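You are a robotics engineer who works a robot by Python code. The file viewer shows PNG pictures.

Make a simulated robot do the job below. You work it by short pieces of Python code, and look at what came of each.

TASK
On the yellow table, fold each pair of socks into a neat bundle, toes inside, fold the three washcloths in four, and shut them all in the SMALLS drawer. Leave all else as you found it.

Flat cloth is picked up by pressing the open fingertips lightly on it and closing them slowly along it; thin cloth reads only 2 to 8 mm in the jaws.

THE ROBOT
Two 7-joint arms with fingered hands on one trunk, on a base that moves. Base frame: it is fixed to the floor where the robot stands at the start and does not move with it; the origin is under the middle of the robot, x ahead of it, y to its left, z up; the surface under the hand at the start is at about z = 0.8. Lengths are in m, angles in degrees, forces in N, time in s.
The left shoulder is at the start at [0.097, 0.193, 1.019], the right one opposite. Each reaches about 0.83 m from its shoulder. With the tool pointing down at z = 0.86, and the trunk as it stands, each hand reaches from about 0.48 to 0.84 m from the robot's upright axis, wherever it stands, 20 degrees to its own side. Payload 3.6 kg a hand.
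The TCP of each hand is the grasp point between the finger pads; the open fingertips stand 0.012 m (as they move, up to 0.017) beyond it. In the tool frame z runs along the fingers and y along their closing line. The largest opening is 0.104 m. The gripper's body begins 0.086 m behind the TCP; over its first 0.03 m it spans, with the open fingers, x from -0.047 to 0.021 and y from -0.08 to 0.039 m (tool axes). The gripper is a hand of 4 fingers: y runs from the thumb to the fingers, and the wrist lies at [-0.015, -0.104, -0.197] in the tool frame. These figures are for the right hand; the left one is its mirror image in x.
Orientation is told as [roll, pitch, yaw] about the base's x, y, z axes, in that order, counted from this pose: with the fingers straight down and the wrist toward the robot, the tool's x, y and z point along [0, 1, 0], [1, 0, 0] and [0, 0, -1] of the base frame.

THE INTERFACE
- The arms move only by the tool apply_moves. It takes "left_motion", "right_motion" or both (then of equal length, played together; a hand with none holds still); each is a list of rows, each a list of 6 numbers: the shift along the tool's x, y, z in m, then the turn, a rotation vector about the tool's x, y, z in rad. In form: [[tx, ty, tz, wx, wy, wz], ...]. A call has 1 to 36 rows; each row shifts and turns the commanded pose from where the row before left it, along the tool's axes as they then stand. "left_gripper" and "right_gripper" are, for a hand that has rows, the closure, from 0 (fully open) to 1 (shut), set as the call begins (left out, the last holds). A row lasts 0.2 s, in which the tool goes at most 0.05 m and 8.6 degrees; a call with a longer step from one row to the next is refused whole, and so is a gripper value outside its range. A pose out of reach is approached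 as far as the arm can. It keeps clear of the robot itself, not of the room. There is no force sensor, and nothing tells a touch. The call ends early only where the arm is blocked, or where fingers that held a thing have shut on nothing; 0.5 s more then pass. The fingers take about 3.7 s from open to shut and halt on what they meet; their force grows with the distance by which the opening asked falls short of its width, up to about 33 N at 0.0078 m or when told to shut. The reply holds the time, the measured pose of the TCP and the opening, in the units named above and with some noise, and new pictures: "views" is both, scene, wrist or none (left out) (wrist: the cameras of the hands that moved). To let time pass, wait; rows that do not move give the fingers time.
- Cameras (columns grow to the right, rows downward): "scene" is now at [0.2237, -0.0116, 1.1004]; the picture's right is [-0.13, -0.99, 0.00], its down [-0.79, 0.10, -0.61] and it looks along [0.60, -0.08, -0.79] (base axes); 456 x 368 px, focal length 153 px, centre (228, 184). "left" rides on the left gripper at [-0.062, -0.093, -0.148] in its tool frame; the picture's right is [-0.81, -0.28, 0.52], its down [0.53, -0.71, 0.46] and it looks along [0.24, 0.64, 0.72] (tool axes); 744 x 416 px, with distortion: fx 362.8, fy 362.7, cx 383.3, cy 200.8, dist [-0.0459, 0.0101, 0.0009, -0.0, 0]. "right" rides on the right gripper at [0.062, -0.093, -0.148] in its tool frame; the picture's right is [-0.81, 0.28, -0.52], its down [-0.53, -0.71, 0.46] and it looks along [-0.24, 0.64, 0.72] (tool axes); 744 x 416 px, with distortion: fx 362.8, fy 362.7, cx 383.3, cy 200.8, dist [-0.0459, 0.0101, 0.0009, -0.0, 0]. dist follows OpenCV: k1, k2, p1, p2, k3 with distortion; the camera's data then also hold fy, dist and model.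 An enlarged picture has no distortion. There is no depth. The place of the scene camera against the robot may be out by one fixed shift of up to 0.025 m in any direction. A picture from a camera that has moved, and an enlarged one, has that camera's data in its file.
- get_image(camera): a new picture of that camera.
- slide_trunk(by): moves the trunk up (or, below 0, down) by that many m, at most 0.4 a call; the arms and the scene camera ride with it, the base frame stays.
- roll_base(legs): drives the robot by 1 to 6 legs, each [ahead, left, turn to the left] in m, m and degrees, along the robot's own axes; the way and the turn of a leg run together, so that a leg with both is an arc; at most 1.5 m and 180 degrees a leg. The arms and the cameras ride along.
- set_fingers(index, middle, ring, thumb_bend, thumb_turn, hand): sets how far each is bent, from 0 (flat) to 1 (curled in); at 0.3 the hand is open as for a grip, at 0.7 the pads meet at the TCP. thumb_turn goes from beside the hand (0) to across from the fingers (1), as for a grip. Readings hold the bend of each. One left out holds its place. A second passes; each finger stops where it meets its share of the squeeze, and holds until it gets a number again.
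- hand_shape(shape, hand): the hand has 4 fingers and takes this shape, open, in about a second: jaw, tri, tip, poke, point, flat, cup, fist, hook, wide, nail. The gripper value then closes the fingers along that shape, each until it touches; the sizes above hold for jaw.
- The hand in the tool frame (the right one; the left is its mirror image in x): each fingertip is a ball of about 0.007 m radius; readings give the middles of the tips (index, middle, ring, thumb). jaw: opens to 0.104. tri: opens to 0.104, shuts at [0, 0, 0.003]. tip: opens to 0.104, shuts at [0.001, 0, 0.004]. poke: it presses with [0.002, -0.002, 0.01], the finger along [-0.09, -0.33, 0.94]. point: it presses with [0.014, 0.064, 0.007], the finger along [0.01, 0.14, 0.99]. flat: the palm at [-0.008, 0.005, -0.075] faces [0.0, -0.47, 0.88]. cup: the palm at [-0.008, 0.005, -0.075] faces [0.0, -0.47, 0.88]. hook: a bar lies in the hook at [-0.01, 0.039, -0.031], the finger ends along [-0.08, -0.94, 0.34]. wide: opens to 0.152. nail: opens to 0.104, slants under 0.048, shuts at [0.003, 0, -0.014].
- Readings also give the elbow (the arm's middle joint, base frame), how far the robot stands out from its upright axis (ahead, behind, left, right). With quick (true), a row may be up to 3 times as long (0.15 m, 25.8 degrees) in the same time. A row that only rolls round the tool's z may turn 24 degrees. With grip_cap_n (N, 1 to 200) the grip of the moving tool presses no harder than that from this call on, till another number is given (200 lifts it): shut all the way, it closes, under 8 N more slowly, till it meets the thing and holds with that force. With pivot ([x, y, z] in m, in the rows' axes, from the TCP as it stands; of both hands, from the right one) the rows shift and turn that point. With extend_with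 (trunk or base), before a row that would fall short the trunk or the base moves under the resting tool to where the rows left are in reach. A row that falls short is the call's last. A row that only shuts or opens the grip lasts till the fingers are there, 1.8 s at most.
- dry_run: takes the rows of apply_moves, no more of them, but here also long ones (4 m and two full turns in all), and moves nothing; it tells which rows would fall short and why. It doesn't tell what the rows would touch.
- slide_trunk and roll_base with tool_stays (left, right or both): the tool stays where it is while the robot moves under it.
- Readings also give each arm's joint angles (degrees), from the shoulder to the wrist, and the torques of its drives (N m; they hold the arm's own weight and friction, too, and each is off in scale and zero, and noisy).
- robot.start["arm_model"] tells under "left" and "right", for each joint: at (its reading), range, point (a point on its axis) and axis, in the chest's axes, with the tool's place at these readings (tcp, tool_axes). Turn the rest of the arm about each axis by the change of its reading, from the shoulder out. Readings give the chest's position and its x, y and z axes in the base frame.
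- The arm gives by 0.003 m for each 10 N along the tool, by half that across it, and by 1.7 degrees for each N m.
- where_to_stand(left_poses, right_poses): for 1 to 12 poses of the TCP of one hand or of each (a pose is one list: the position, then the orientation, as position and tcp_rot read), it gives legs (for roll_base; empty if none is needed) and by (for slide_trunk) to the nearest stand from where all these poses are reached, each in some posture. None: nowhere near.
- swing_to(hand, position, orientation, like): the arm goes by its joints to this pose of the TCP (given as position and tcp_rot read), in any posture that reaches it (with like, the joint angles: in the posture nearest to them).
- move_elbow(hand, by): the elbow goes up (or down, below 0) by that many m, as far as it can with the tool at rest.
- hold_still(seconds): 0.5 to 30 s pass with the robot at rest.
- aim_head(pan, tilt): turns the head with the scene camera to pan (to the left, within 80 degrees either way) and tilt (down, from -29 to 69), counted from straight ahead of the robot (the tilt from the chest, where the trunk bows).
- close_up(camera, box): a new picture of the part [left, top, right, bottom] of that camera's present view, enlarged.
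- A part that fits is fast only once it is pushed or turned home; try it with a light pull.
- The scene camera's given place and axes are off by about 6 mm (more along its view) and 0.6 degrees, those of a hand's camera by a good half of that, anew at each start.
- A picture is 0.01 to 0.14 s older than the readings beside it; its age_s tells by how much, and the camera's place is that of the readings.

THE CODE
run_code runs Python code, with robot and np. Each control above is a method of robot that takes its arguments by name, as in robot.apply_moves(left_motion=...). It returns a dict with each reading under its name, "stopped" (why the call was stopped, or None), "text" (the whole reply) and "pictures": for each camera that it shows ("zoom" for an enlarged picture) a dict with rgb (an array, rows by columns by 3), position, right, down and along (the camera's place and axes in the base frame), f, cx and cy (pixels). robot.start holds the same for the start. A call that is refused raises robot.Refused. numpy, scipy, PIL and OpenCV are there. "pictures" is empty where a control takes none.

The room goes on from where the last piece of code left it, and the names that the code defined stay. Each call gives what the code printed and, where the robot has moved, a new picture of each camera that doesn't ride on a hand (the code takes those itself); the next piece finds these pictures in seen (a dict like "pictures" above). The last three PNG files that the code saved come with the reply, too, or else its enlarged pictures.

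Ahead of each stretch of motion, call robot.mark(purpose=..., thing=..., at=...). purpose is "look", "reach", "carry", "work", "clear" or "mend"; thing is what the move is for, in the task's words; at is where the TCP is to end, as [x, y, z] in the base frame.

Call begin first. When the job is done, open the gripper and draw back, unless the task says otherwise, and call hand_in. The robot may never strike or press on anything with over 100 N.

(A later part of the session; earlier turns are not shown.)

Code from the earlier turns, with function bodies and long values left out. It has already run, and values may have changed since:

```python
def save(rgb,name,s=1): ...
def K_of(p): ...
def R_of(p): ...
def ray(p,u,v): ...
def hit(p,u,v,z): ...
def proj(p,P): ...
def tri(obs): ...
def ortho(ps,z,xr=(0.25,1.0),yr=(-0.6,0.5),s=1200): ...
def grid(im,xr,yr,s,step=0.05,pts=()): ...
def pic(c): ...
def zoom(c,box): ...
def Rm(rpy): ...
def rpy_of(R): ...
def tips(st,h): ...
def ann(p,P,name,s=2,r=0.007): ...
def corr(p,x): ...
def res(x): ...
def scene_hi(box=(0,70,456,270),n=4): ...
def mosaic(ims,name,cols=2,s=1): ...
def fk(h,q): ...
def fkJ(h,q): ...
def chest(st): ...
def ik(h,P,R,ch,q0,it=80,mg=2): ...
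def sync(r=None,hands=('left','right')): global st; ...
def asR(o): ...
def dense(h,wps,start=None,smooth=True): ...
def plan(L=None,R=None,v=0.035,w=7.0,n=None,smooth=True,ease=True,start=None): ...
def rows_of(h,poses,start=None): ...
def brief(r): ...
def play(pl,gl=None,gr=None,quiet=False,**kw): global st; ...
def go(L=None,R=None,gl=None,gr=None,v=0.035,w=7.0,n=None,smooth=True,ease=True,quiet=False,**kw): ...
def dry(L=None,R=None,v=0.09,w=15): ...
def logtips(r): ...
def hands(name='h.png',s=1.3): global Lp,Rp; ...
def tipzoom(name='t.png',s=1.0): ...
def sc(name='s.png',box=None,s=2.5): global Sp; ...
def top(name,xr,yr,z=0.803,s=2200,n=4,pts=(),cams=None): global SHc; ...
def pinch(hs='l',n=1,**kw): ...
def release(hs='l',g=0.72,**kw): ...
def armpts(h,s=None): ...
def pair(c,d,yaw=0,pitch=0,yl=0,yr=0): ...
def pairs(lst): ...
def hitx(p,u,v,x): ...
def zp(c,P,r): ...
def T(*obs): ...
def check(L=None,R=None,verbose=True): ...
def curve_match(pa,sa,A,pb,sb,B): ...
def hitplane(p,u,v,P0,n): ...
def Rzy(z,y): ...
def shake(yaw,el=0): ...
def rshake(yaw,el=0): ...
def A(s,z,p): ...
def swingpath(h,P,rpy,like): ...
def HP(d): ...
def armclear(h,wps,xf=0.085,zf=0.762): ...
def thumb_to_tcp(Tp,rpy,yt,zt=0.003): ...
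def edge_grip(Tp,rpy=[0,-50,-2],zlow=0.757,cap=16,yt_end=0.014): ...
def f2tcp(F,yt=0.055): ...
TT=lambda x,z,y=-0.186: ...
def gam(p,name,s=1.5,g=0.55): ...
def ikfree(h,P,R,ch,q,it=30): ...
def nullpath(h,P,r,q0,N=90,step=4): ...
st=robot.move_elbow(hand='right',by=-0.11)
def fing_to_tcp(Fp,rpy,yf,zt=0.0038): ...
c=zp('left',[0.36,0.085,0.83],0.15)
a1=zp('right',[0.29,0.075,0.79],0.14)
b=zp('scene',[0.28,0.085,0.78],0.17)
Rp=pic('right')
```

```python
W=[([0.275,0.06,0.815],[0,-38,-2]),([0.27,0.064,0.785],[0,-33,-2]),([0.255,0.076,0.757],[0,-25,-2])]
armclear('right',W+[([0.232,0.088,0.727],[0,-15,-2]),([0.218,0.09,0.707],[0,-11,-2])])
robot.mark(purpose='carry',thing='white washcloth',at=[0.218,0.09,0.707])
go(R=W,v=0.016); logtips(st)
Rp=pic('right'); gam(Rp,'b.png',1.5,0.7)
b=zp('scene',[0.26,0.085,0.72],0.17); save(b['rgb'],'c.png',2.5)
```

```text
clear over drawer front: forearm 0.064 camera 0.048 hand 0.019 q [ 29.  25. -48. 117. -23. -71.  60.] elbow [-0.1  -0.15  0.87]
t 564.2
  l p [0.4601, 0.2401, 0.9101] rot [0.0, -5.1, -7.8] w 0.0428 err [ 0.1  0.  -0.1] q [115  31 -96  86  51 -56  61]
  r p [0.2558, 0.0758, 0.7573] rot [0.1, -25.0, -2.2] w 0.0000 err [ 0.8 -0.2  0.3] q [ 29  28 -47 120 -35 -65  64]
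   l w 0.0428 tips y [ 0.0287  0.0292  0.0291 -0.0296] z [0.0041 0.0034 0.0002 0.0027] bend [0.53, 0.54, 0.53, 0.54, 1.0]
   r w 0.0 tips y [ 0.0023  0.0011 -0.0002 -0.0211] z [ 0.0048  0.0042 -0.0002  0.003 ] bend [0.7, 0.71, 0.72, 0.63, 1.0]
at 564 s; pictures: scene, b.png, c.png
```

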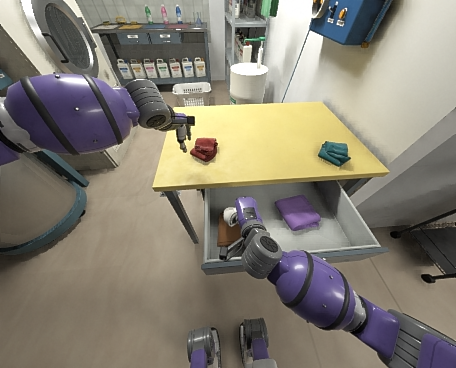

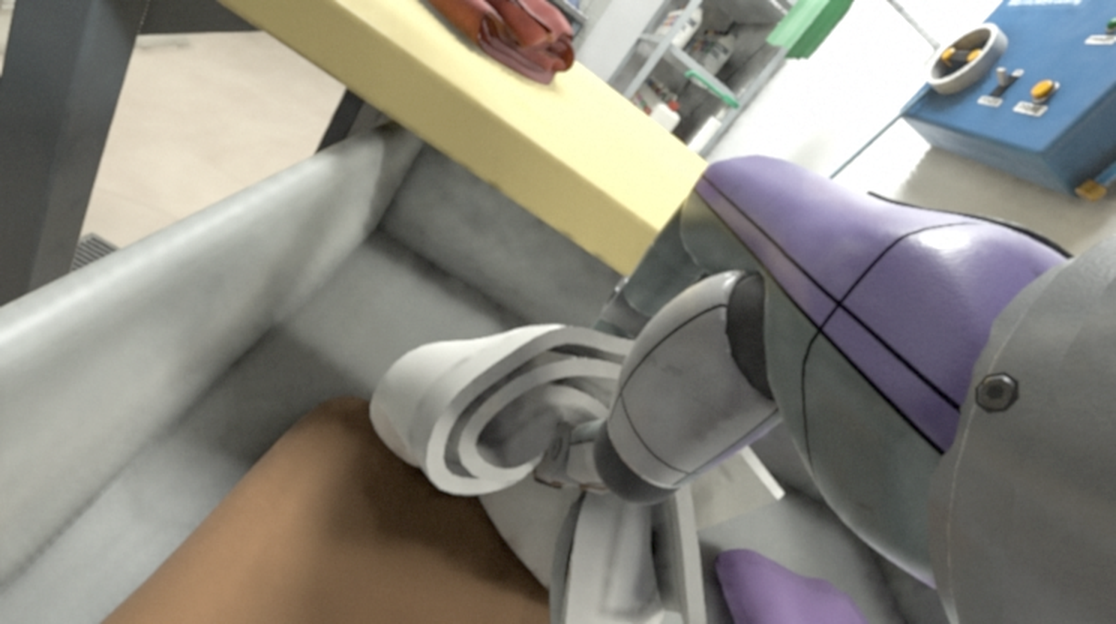

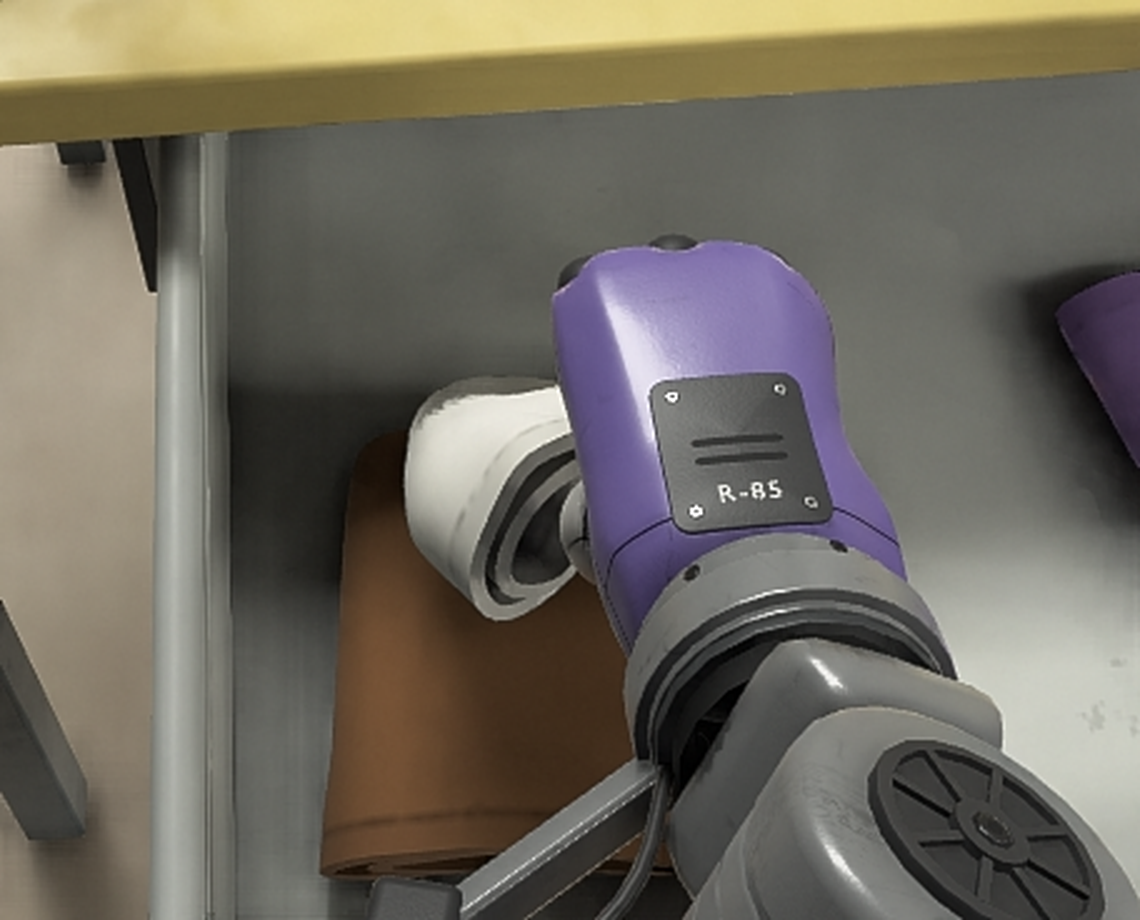

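```python
W=[([0.232,0.089,0.73],[0,-16,-2]),([0.216,0.094,0.712],[0,-12,-2])]
go(R=W,v=0.014); logtips(st)
Rp=pic('right'); gam(Rp,'b.png',1.5,0.7)
b=zp('scene',[0.24,0.085,0.70],0.17); save(b['rgb'],'c.png',2.5)
```

```text
t 566.1
  l p [0.4601, 0.2402, 0.9102] rot [0.0, -5.1, -7.8] w 0.0428 err [0.1 0.1 0. ] q [115  31 -96  86  51 -56  61]
  r p [0.2164, 0.0939, 0.7125] rot [0.0, -11.9, -2.0] w 0.0000 err [ 0.4 -0.1  0.5] q [ 29  25 -49 118 -25 -71  60]
   l w 0.0428 tips y [ 0.0287  0.0292  0.0291 -0.0296] z [0.0041 0.0034 0.0002 0.0027] bend [0.53, 0.54, 0.53, 0.54, 1.0]
   r w 0.0 tips y [ 0.001   0.0002 -0.0002 -0.0212] z [ 0.0034  0.004  -0.0002  0.0038] bend [0.71, 0.71, 0.72, 0.63, 1.0]
at 566 s; pictures: scene, b.png, c.png
```

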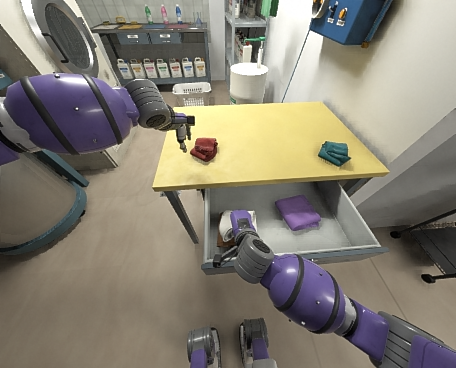

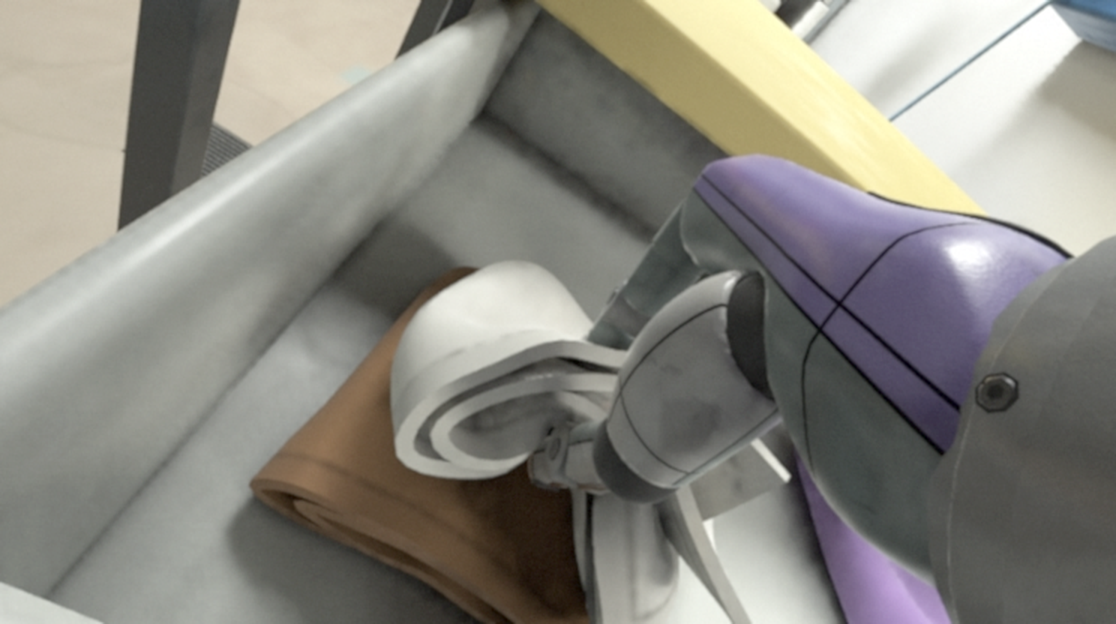

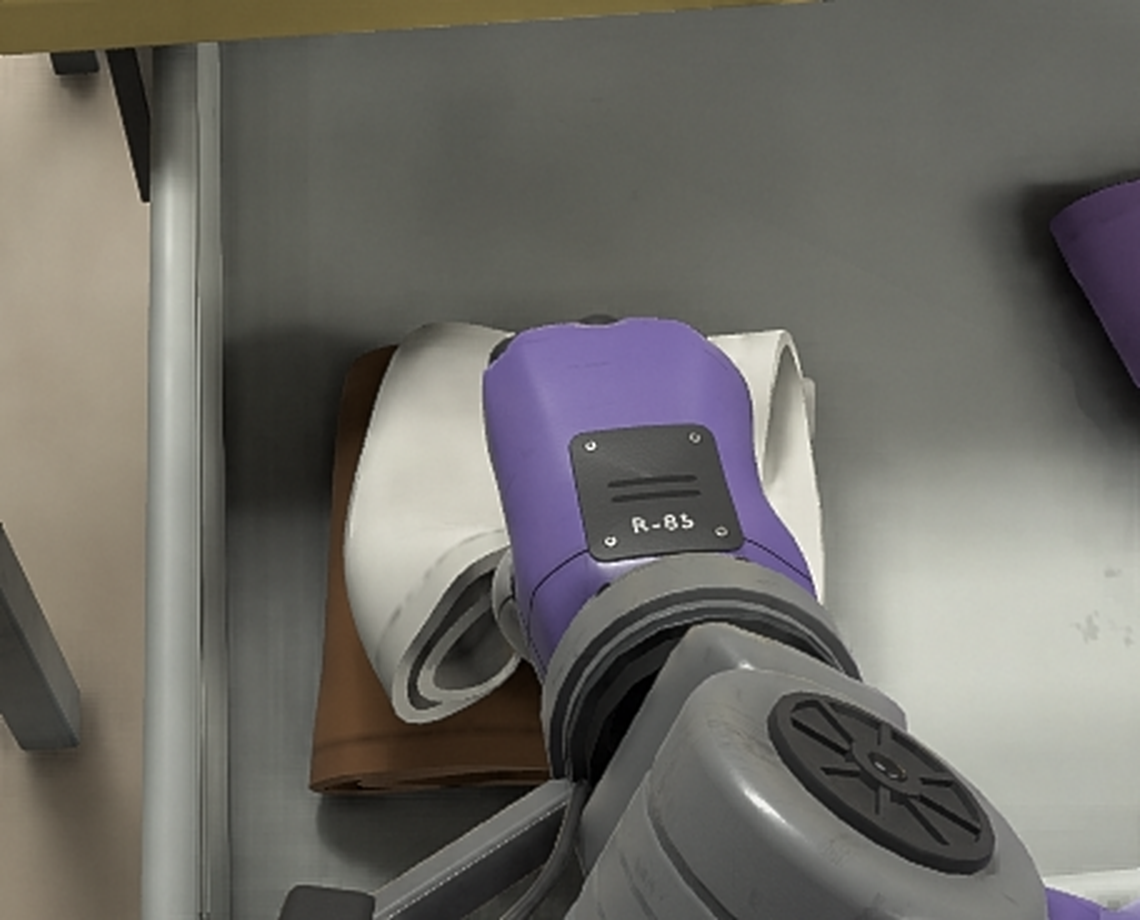

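```python
W=[([0.207,0.097,0.699],[0,-8,-2])]; armclear('right',W)
go(R=W,v=0.01,quiet=True)
robot.mark(purpose='clear',thing='white washcloth',at=[0.215,0.085,0.79])
release('r',0.3)
Rp=pic('right'); gam(Rp,'b.png',1.5,0.7)
b=zp('scene',[0.24,0.085,0.70],0.17); save(b['rgb'],'c.png',2.5)
```

```text
clear over drawer front: forearm 0.063 camera 0.046 hand 0.011 q [ 29.  24. -49. 117. -21. -73.  59.] elbow [-0.1  -0.14  0.87]
t 569.0
  l p [0.4601, 0.2402, 0.9101] rot [0.0, -5.1, -7.8] w 0.0428 err [ 0.1  0.1 -0.1] q [115  31 -96  86  51 -56  61]
  r p [0.2074, 0.0971, 0.6998] rot [0.2, -7.7, -2.0] w 0.0722 err [0.4 0.1 0.8] q [ 29  24 -48 117 -21 -73  59]
   l w 0.0428 tips y [ 0.0287  0.0292  0.0291 -0.0296] z [0.0041 0.0034 0.0002 0.0027] bend [0.53, 0.54, 0.53, 0.54, 1.0]
   r w 0.0722 tips y [ 0.043   0.0447  0.0434 -0.0452] z [ 0.0048  0.0046 -0.0003  0.0035] bend [0.42, 0.42, 0.42, 0.42, 0.99]
at 569 s; pictures: scene, b.png, c.png
```

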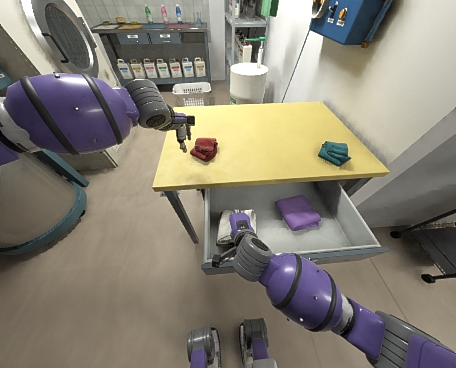

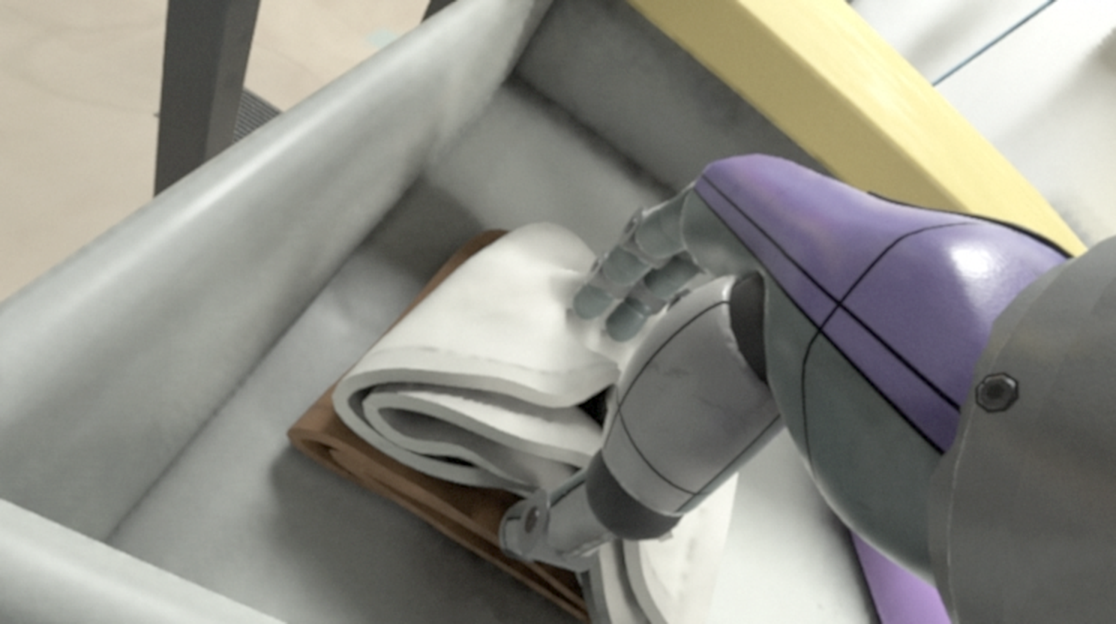

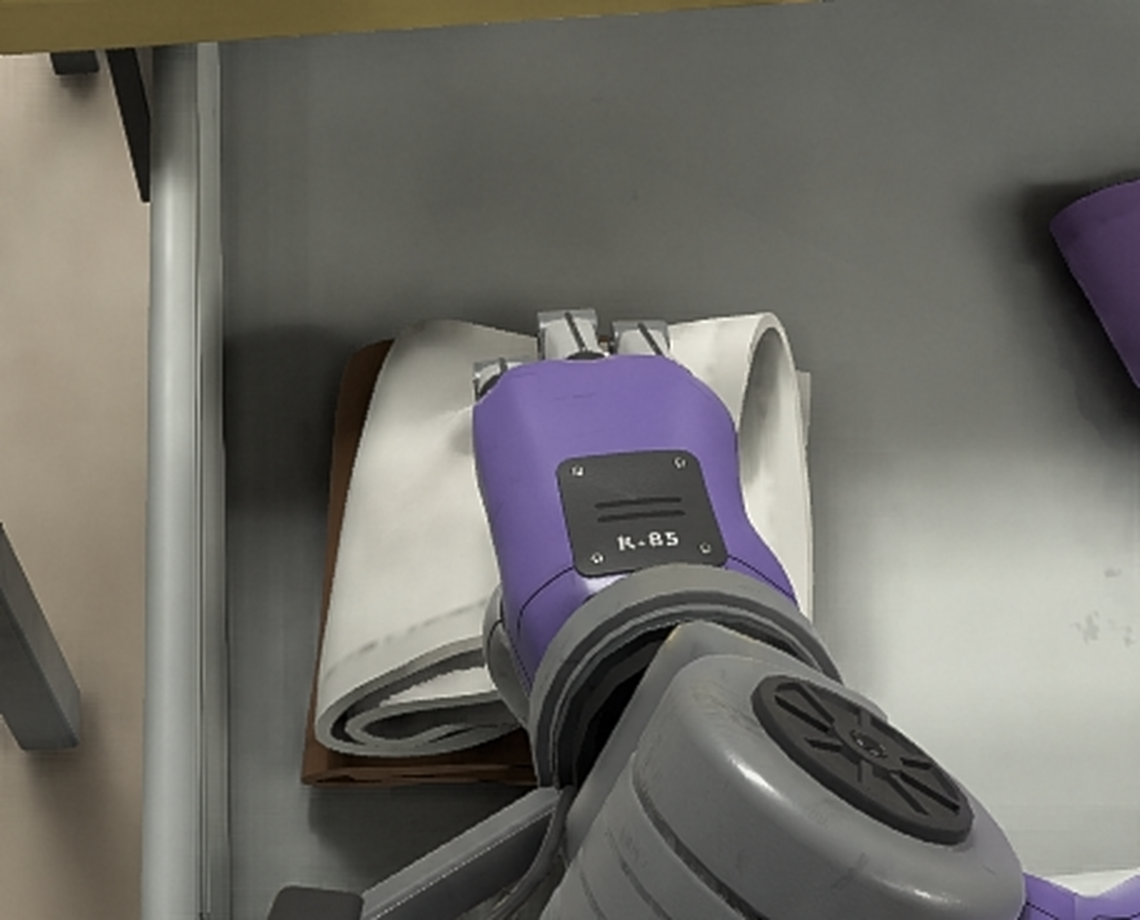

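```python
robot.mark(purpose='reach',thing='teal socks',at=[0.32,-0.27,0.90])
W=[([0.207,0.097,0.74],[0,-8,-2]),([0.23,0.04,0.83],[0,-8,-4]),([0.28,-0.14,0.89],[0,-10,-12]),([0.33,-0.28,0.905],[0,-10,-20])]
r=dry(R=W); check(R=W)
go(R=W,v=0.04)
top('t.png',(0.10,0.40),(-0.30,0.22),z=0.685,s=2100)
b=zp('scene',[0.23,0.085,0.69],0.13); save(b['rgb'],'c.png',2.5)
a1=zp('right',[0.44,-0.36,0.82],0.13); save(a1['rgb'],'b.png',1.5)
```

```text
6 rows: every row is in reach
right fingertips at the last pose, as now bent (base frame): [[0.373, -0.289, 0.909], [0.368, -0.306, 0.909], [0.361, -0.321, 0.913], [0.289, -0.265, 0.895]]
right clear: wall 0.235 box 0.468 table 0.216 ikerr 0.0000 q [ 34  57   5 110  34 -71  35] elbow [-0.08 -0.29  1.  ]
t 572.2
  l p [0.4601, 0.2403, 0.9101] rot [0.0, -5.1, -7.8] w 0.0428 err [ 0.1  0.2 -0.1] q [115  31 -96  86  51 -56  61]
  r p [0.3302, -0.2802, 0.9055] rot [-0.1, -9.8, -19.8] w 0.0719 err [ 0.2 -0.2  0.5] q [ 35  56   5 110  34 -71  34]
at 572 s; pictures: scene, t.png, c.png, b.png
```

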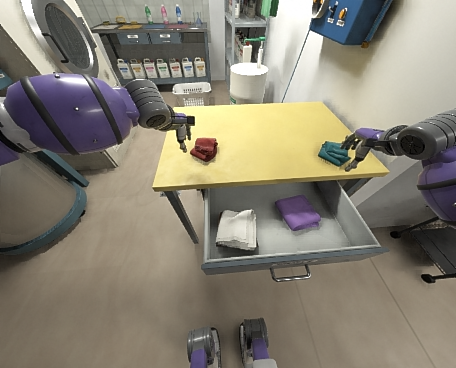

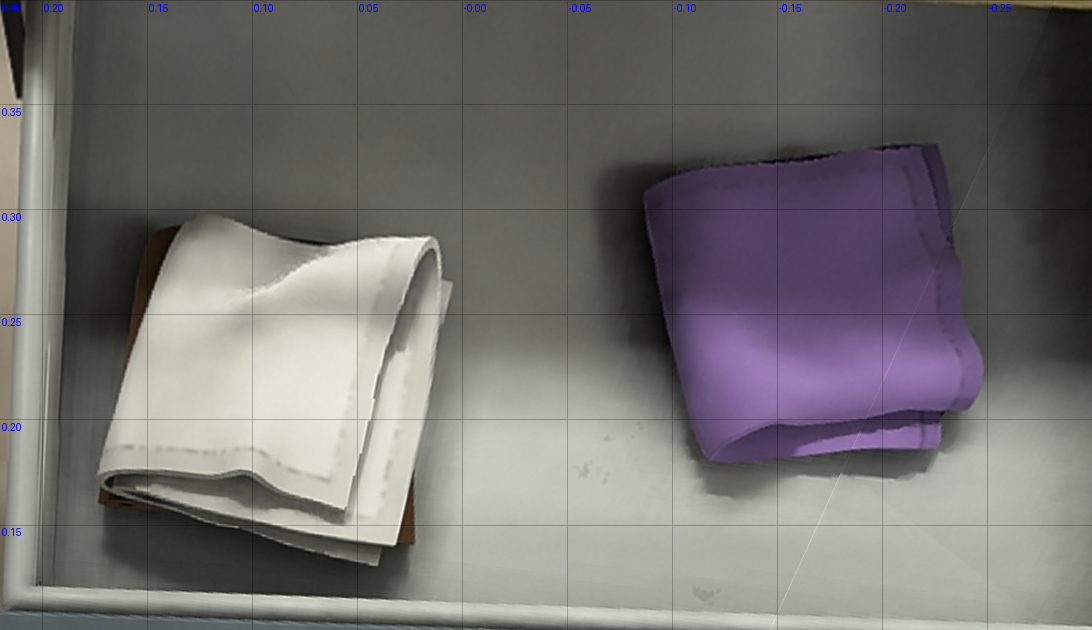

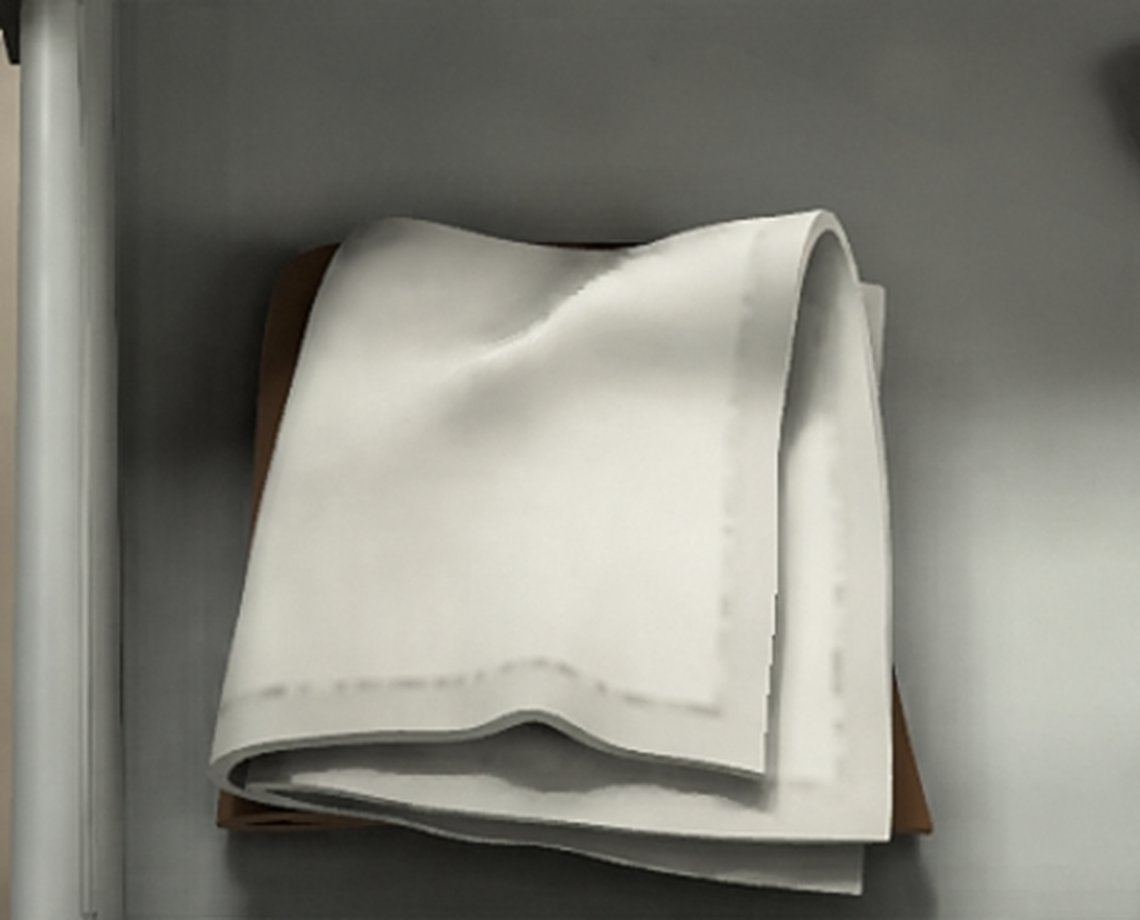

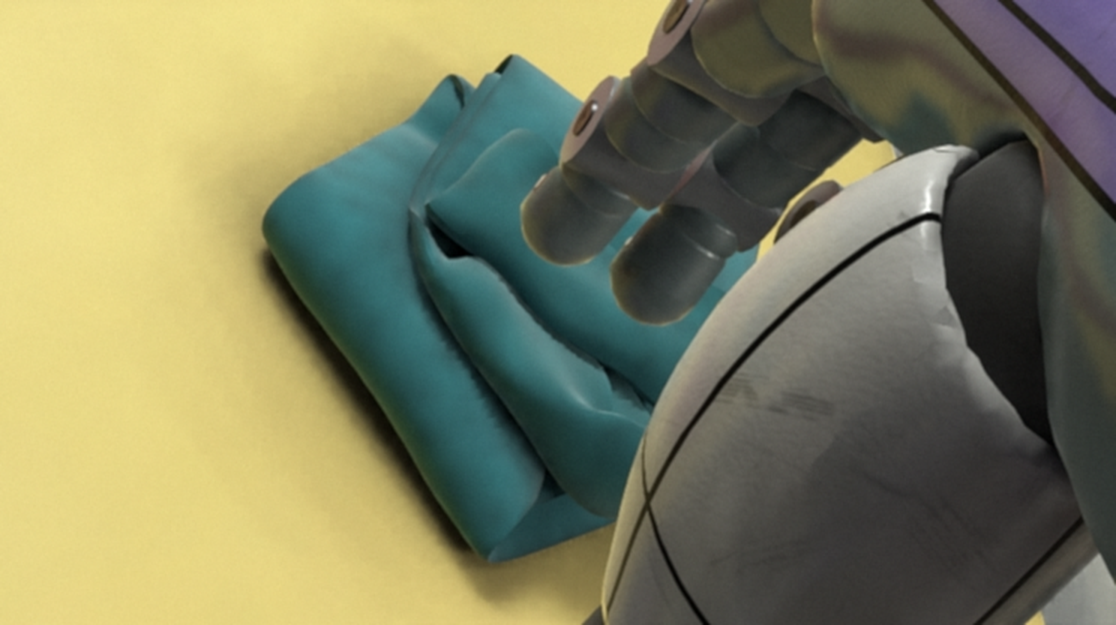

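```python
xr,yr=(0.32,0.58),(-0.50,-0.22)
top('t.png',xr,yr,z=0.815,s=3600)
save(grid(ortho(pic('right'),0.815,xr,yr,3600),xr,yr,3600),'u.png')
b=zp('scene',[0.44,-0.36,0.82],0.1); gam(b,'c.png',2.5,0.75)
```

```text
at 572 s; pictures: t.png, u.png, c.png
```

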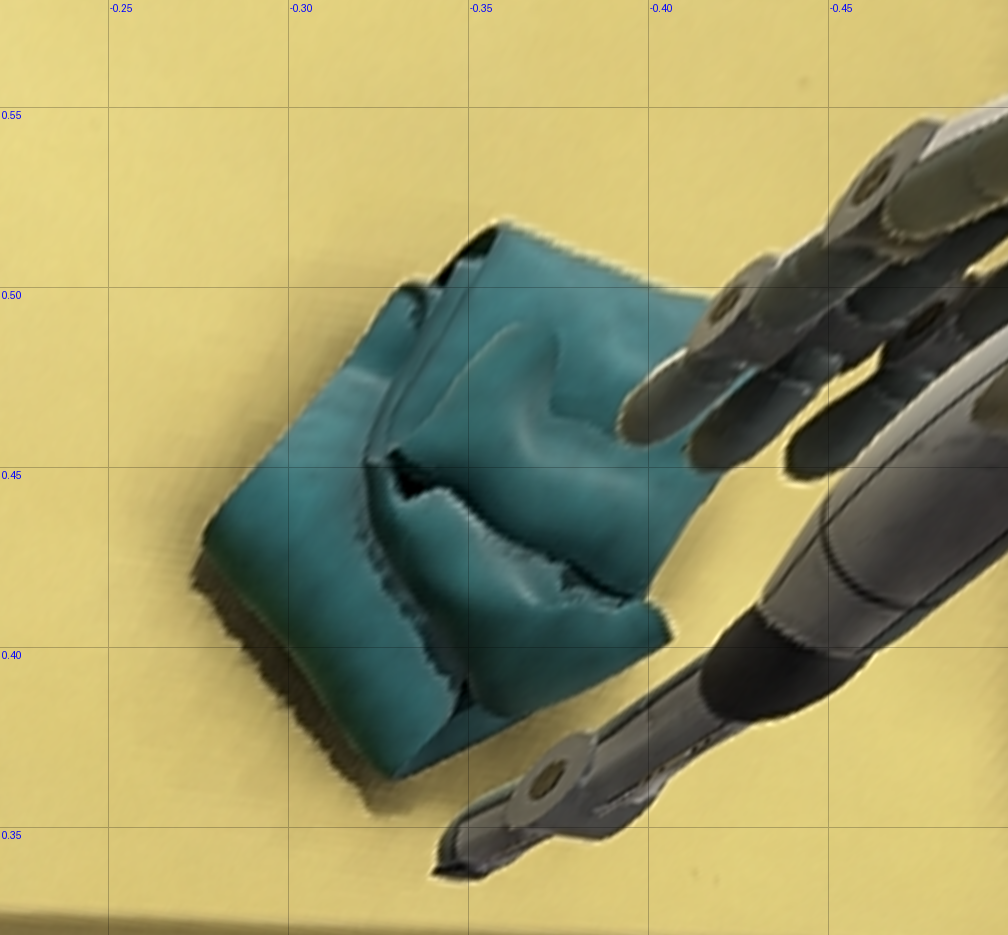

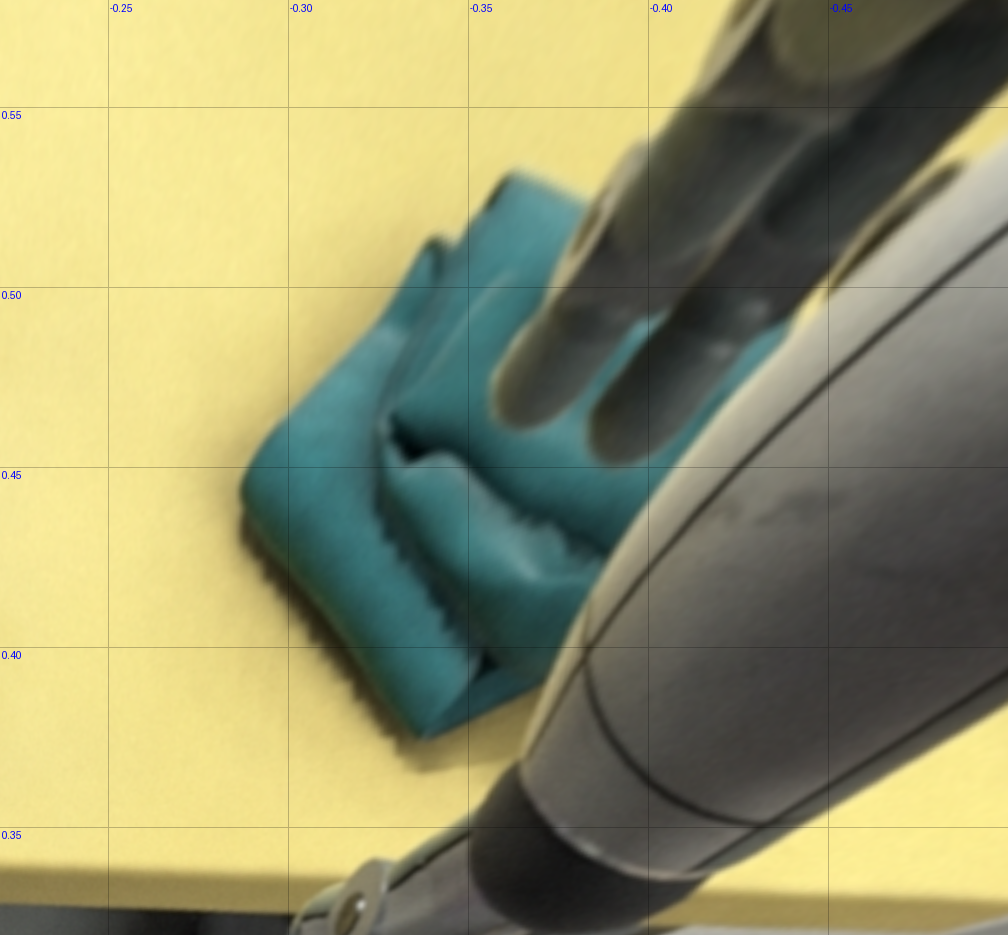

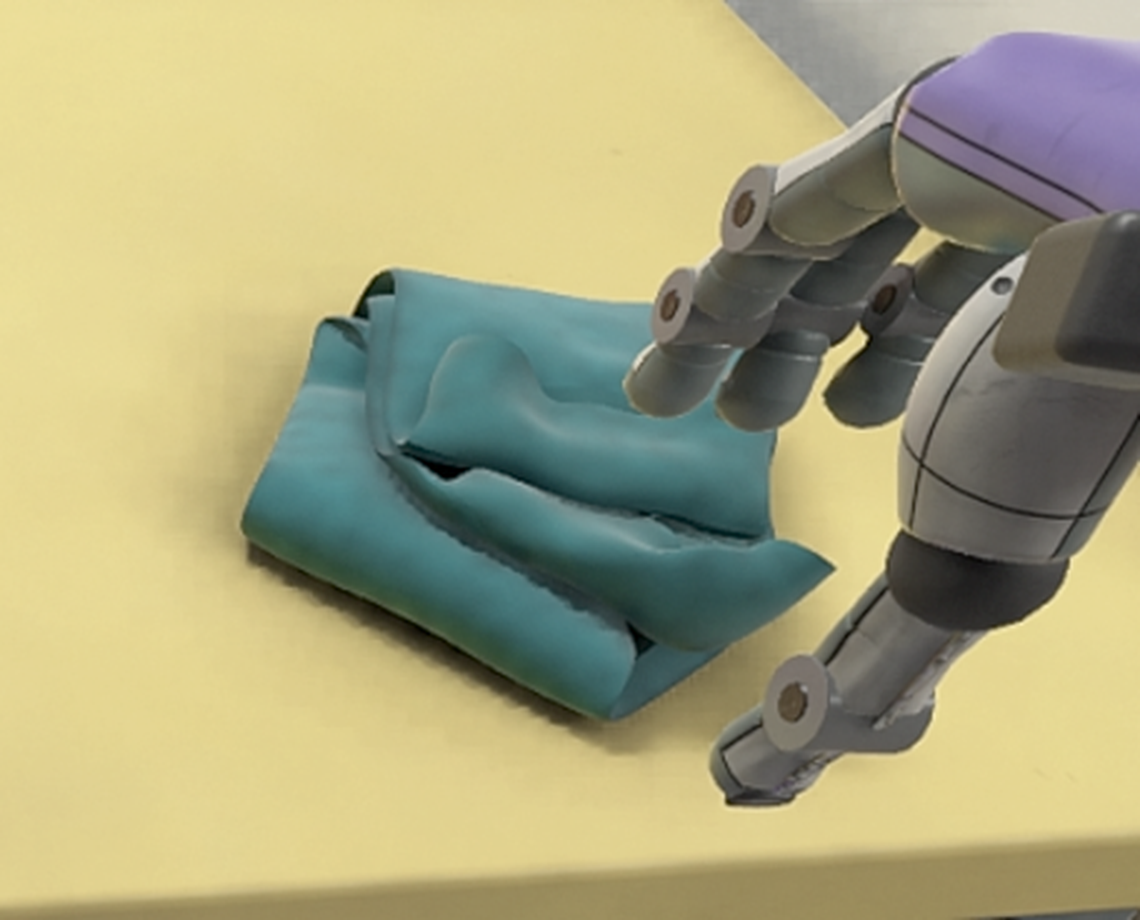

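```python
W=[([0.42,-0.335,0.885],[0,-3,-10]),([0.453,-0.347,0.855],[0,0,-8]),([0.453,-0.347,0.8235],[0,0,-8])]
W2=[([0.43,-0.27,0.8225],[0,0,-32]),([0.383,-0.19,0.8225],[0,0,-57])]
r=dry(R=W+W2); check(R=W+W2)
if 'every row' in r['text']:
    robot.mark(purpose='reach',thing='teal socks',at=[0.453,-0.347,0.8235])
    go(R=W,v=0.025,gr=0.66); logtips(st); print(st['right_joint torques'])
    a1=zp('right',[0.445,-0.355,0.81],0.11); save(a1['rgb'],'b.png',1.5)
    b=zp('scene',[0.44,-0.36,0.82],0.1); gam(b,'c.png',2.5,0.75)
```

```text
6 rows: every row is in reach
right fingertips at the last pose, as now bent (base frame): [[0.412, -0.224, 0.819], [0.398, -0.233, 0.819], [0.384, -0.243, 0.823], [0.359, -0.154, 0.82]]
right clear: wall 0.168 box 0.360 table 0.149 ikerr 0.0005 q [ 61  33 -23  90   5 -97  69] elbow [ 0.04 -0.19  0.95]
t 574.4
  l p [0.4597, 0.2405, 0.9104] rot [0.0, -5.1, -7.8] w 0.0428 err [-0.3  0.4  0.2] q [115  31 -96  86  51 -56  61]
  r p [0.4537, -0.3474, 0.826] rot [-0.2, -0.1, -8.2] w 0.0341 err [ 0.7 -0.4  2.5] q [ 80  41 -17  40  47 -56 -15]
   l w 0.0428 tips y [ 0.0287  0.0292  0.0291 -0.0296] z [0.0041 0.0034 0.0002 0.0027] bend [0.53, 0.54, 0.53, 0.54, 1.0]
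   r w 0.0341 tips y [ 0.0238  0.0248  0.0253 -0.0247] z [0.0039 0.0036 0.0001 0.0031] bend [0.57, 0.57, 0.57, 0.57, 1.0]
[13.33, 5.02, 2.51, 3.23, -0.05, 0.29, -0.04]
at 577 s; pictures: scene, b.png, c.png
```

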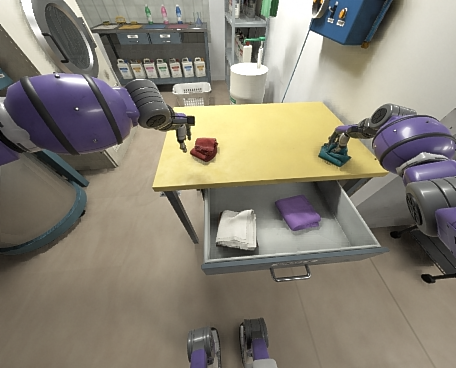

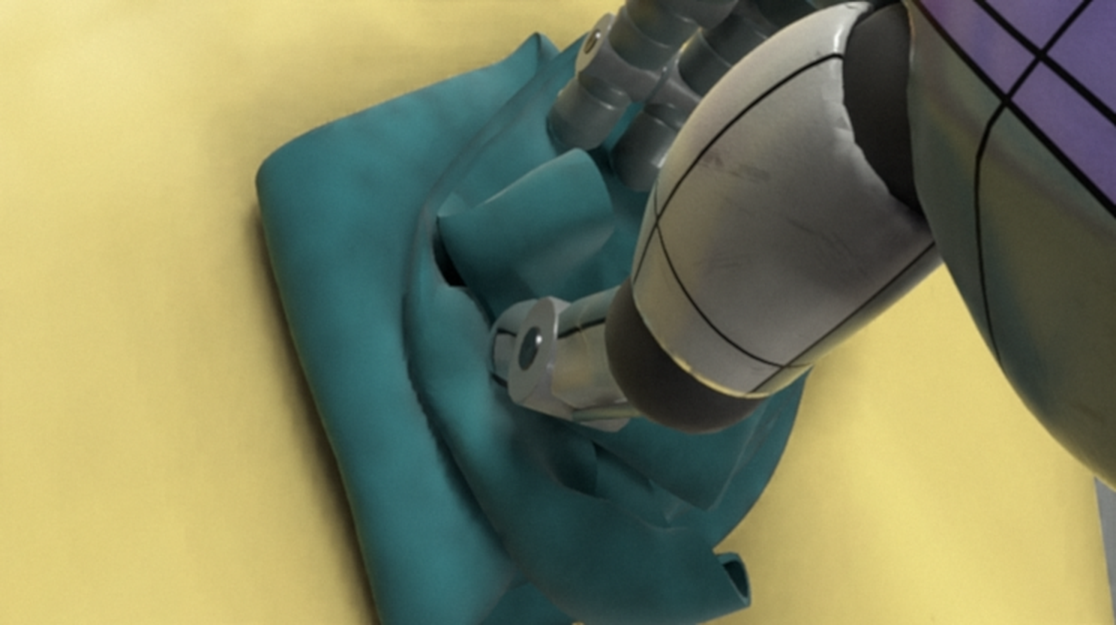

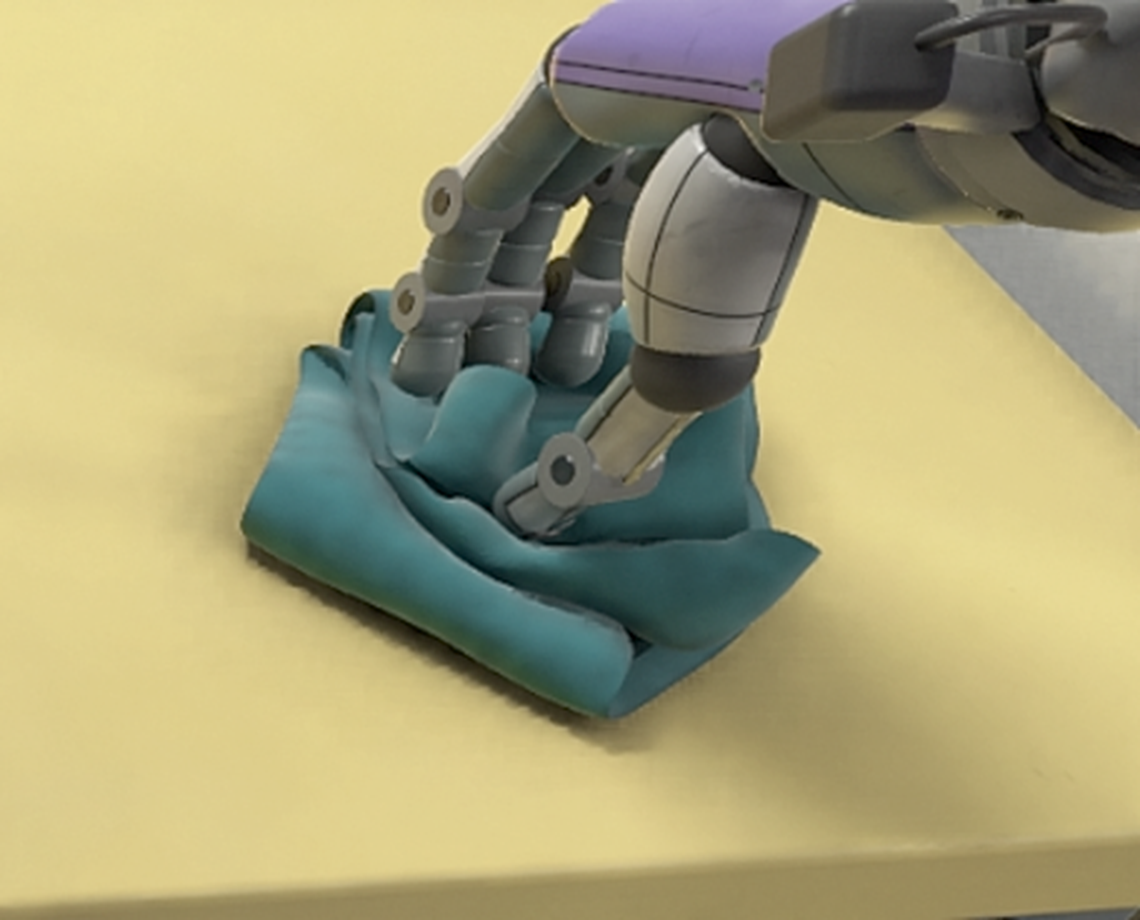

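```python
robot.mark(purpose='carry',thing='teal socks',at=[0.385,-0.19,0.8245])
W2=[([0.43,-0.27,0.8245],[0,0,-32]),([0.385,-0.19,0.8245],[0,0,-57])]
go(R=W2,v=0.02,w=5); logtips(st)
a1=zp('right',[0.37,-0.19,0.81],0.11); gam(a1,'b.png',1.5,0.75)
b=zp('scene',[0.37,-0.19,0.81],0.1); gam(b,'c.png',2.5,0.75)
xr,yr=(0.28,0.48),(-0.30,-0.08)
save(grid(ortho(pic('right'),0.812,xr,yr,4500),xr,yr,4500),'u.png')
```

```text
t 580.8
  l p [0.46, 0.2402, 0.9102] rot [0.0, -5.1, -7.8] w 0.0428 err [0.  0.1 0. ] q [115  31 -96  86  51 -56  61]
  r p [0.3861, -0.1909, 0.8259] rot [-0.1, -0.3, -56.9] w 0.0205 err [ 1.1 -0.9  1.4] q [ 61  31 -21  89   3 -97  67]
   l w 0.0428 tips y [ 0.0287  0.0292  0.0291 -0.0296] z [0.0041 0.0034 0.0002 0.0027] bend [0.53, 0.54, 0.53, 0.54, 1.0]
   r w 0.0205 tips y [ 0.0163  0.0181  0.0124 -0.0172] z [0.0036 0.0026 0.0002 0.0027] bend [0.64, 0.62, 0.66, 0.63, 1.0]
at 584 s; pictures: scene, b.png, c.png, u.png
```

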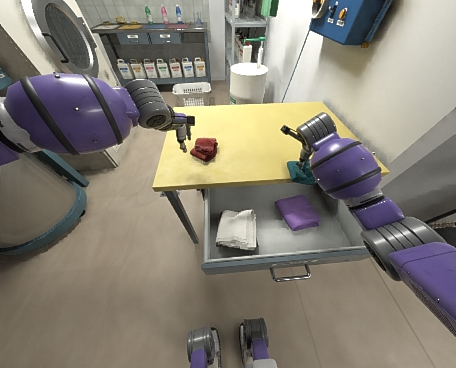

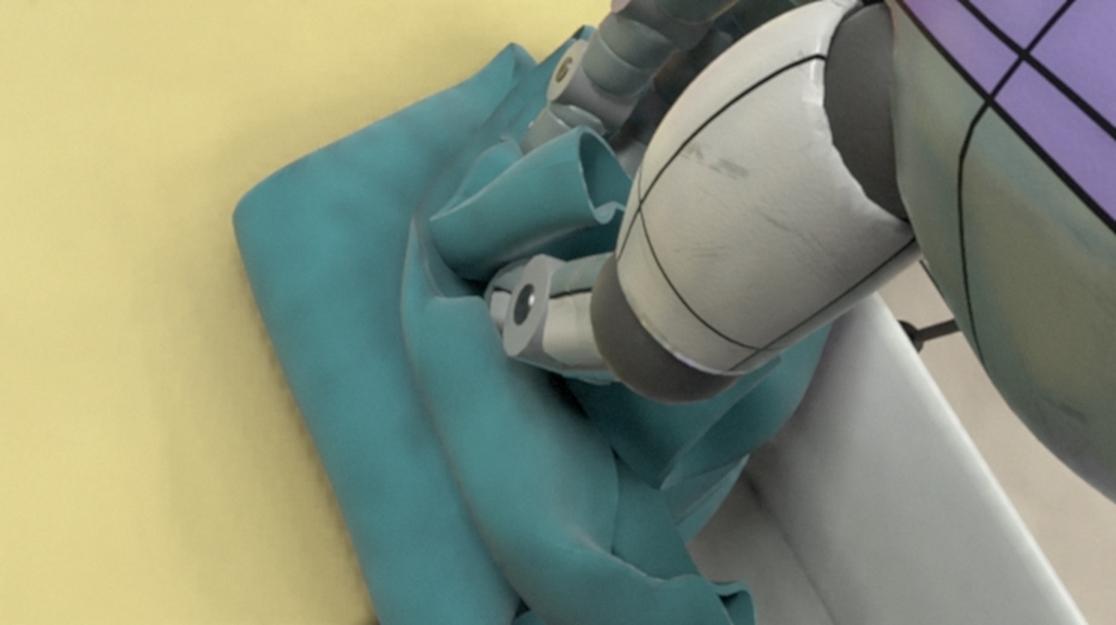

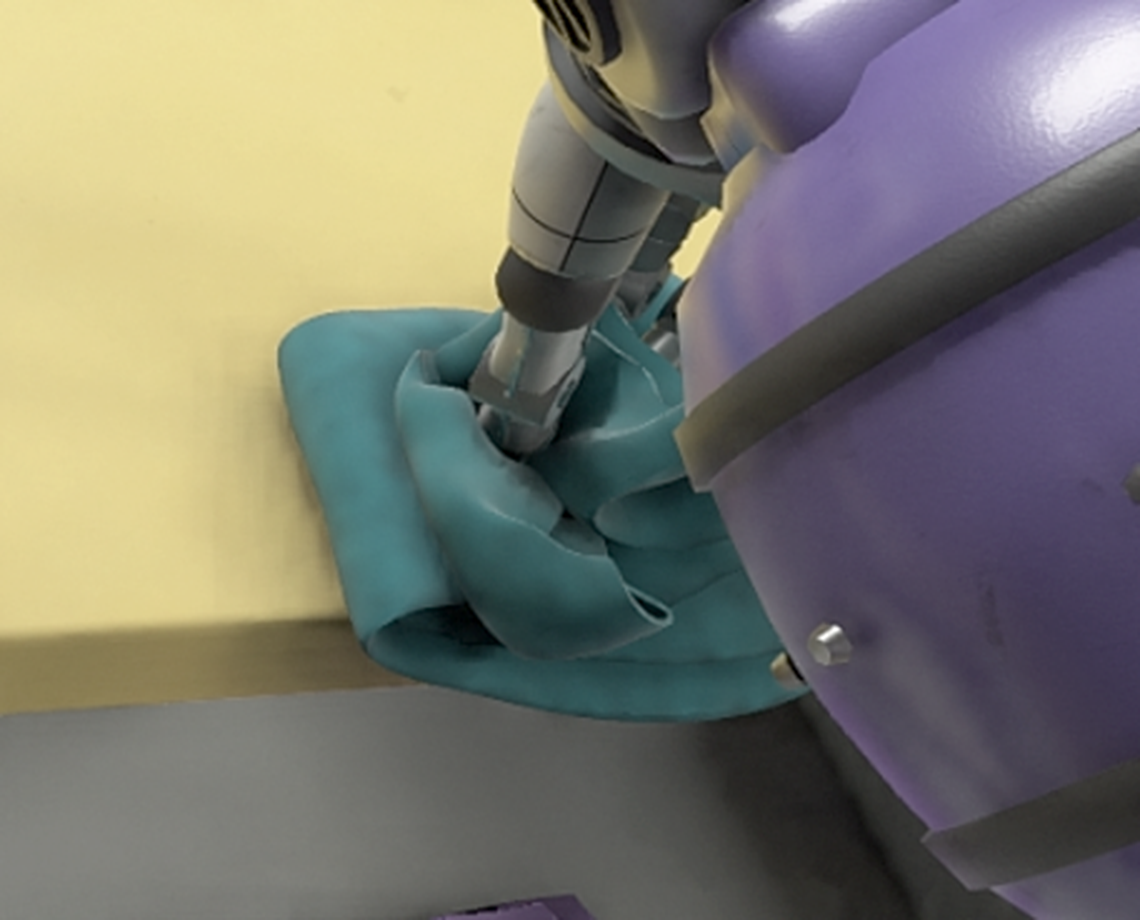

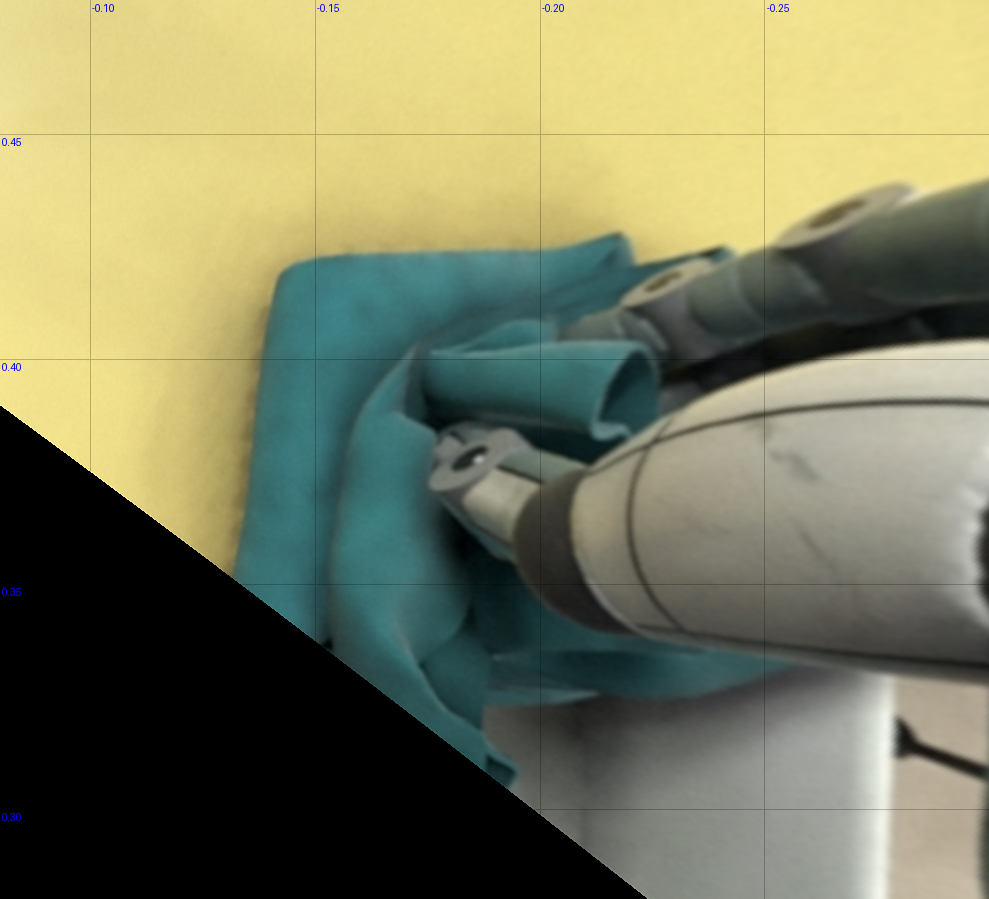

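```python
robot.mark(purpose='clear',thing='teal socks',at=[0.385,-0.19,0.865])
go(R=[[0.385,-0.19,0.828]],n=4,ease=False,gr=0.52,quiet=True)
rg=[0,-50,-2]
Ppre=thumb_to_tcp([0.282,-0.20,0.764],rg,0.058)
W=[([0.383,-0.191,0.868],[0,-3,-52]),([0.345,-0.197,0.885],[0,-24,-25]),(list(Ppre+[-0.002,0,0.03]),[0,-45,-5]),(list(Ppre),rg)]
r=dry(R=W); armclear('right',W)
if 'every row' in r['text']:
    go(R=W[:1],v=0.018,ease=False,quiet=True)
    robot.mark(purpose='reach',thing='teal socks',at=list(Ppre))
    go(R=W[1:],v=0.03,gr=0.03)
    a1=zp('right',[0.35,-0.2,0.81],0.10); gam(a1,'b.png',1.5,0.75)
    b=zp('scene',[0.37,-0.19,0.81],0.1); gam(b,'c.png',2.5,0.75); print(tips(st,'right').round(3))
```

```text
6 rows: every row is in reach
right fingertips at the last pose, as now bent (base frame): [[0.341, -0.196, 0.833], [0.341, -0.213, 0.833], [0.338, -0.229, 0.836], [0.299, -0.201, 0.784]]
clear over drawer front: forearm 0.045 camera 0.059 hand 0.049 q [  9.  29.  10. 104. -50.  -1.  80.] elbow [-0.19 -0.19  0.9 ]
t 591.1
  l p [0.4601, 0.2402, 0.9101] rot [0.1, -5.1, -7.8] w 0.0428 err [ 0.1  0.1 -0.1] q [115  31 -96  86  51 -56  61]
  r p [0.3172, -0.2014, 0.8104] rot [-0.2, -49.8, -2.0] w 0.0985 err [ 0.2 -0.2  0. ] q [  9  29   9 104 -49  -1  79]
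[[ 0.356 -0.196  0.852]
 [ 0.356 -0.213  0.852]
 [ 0.354 -0.23   0.854]
 [ 0.282 -0.2    0.766]]
at 591 s; pictures: scene, b.png, c.png
```

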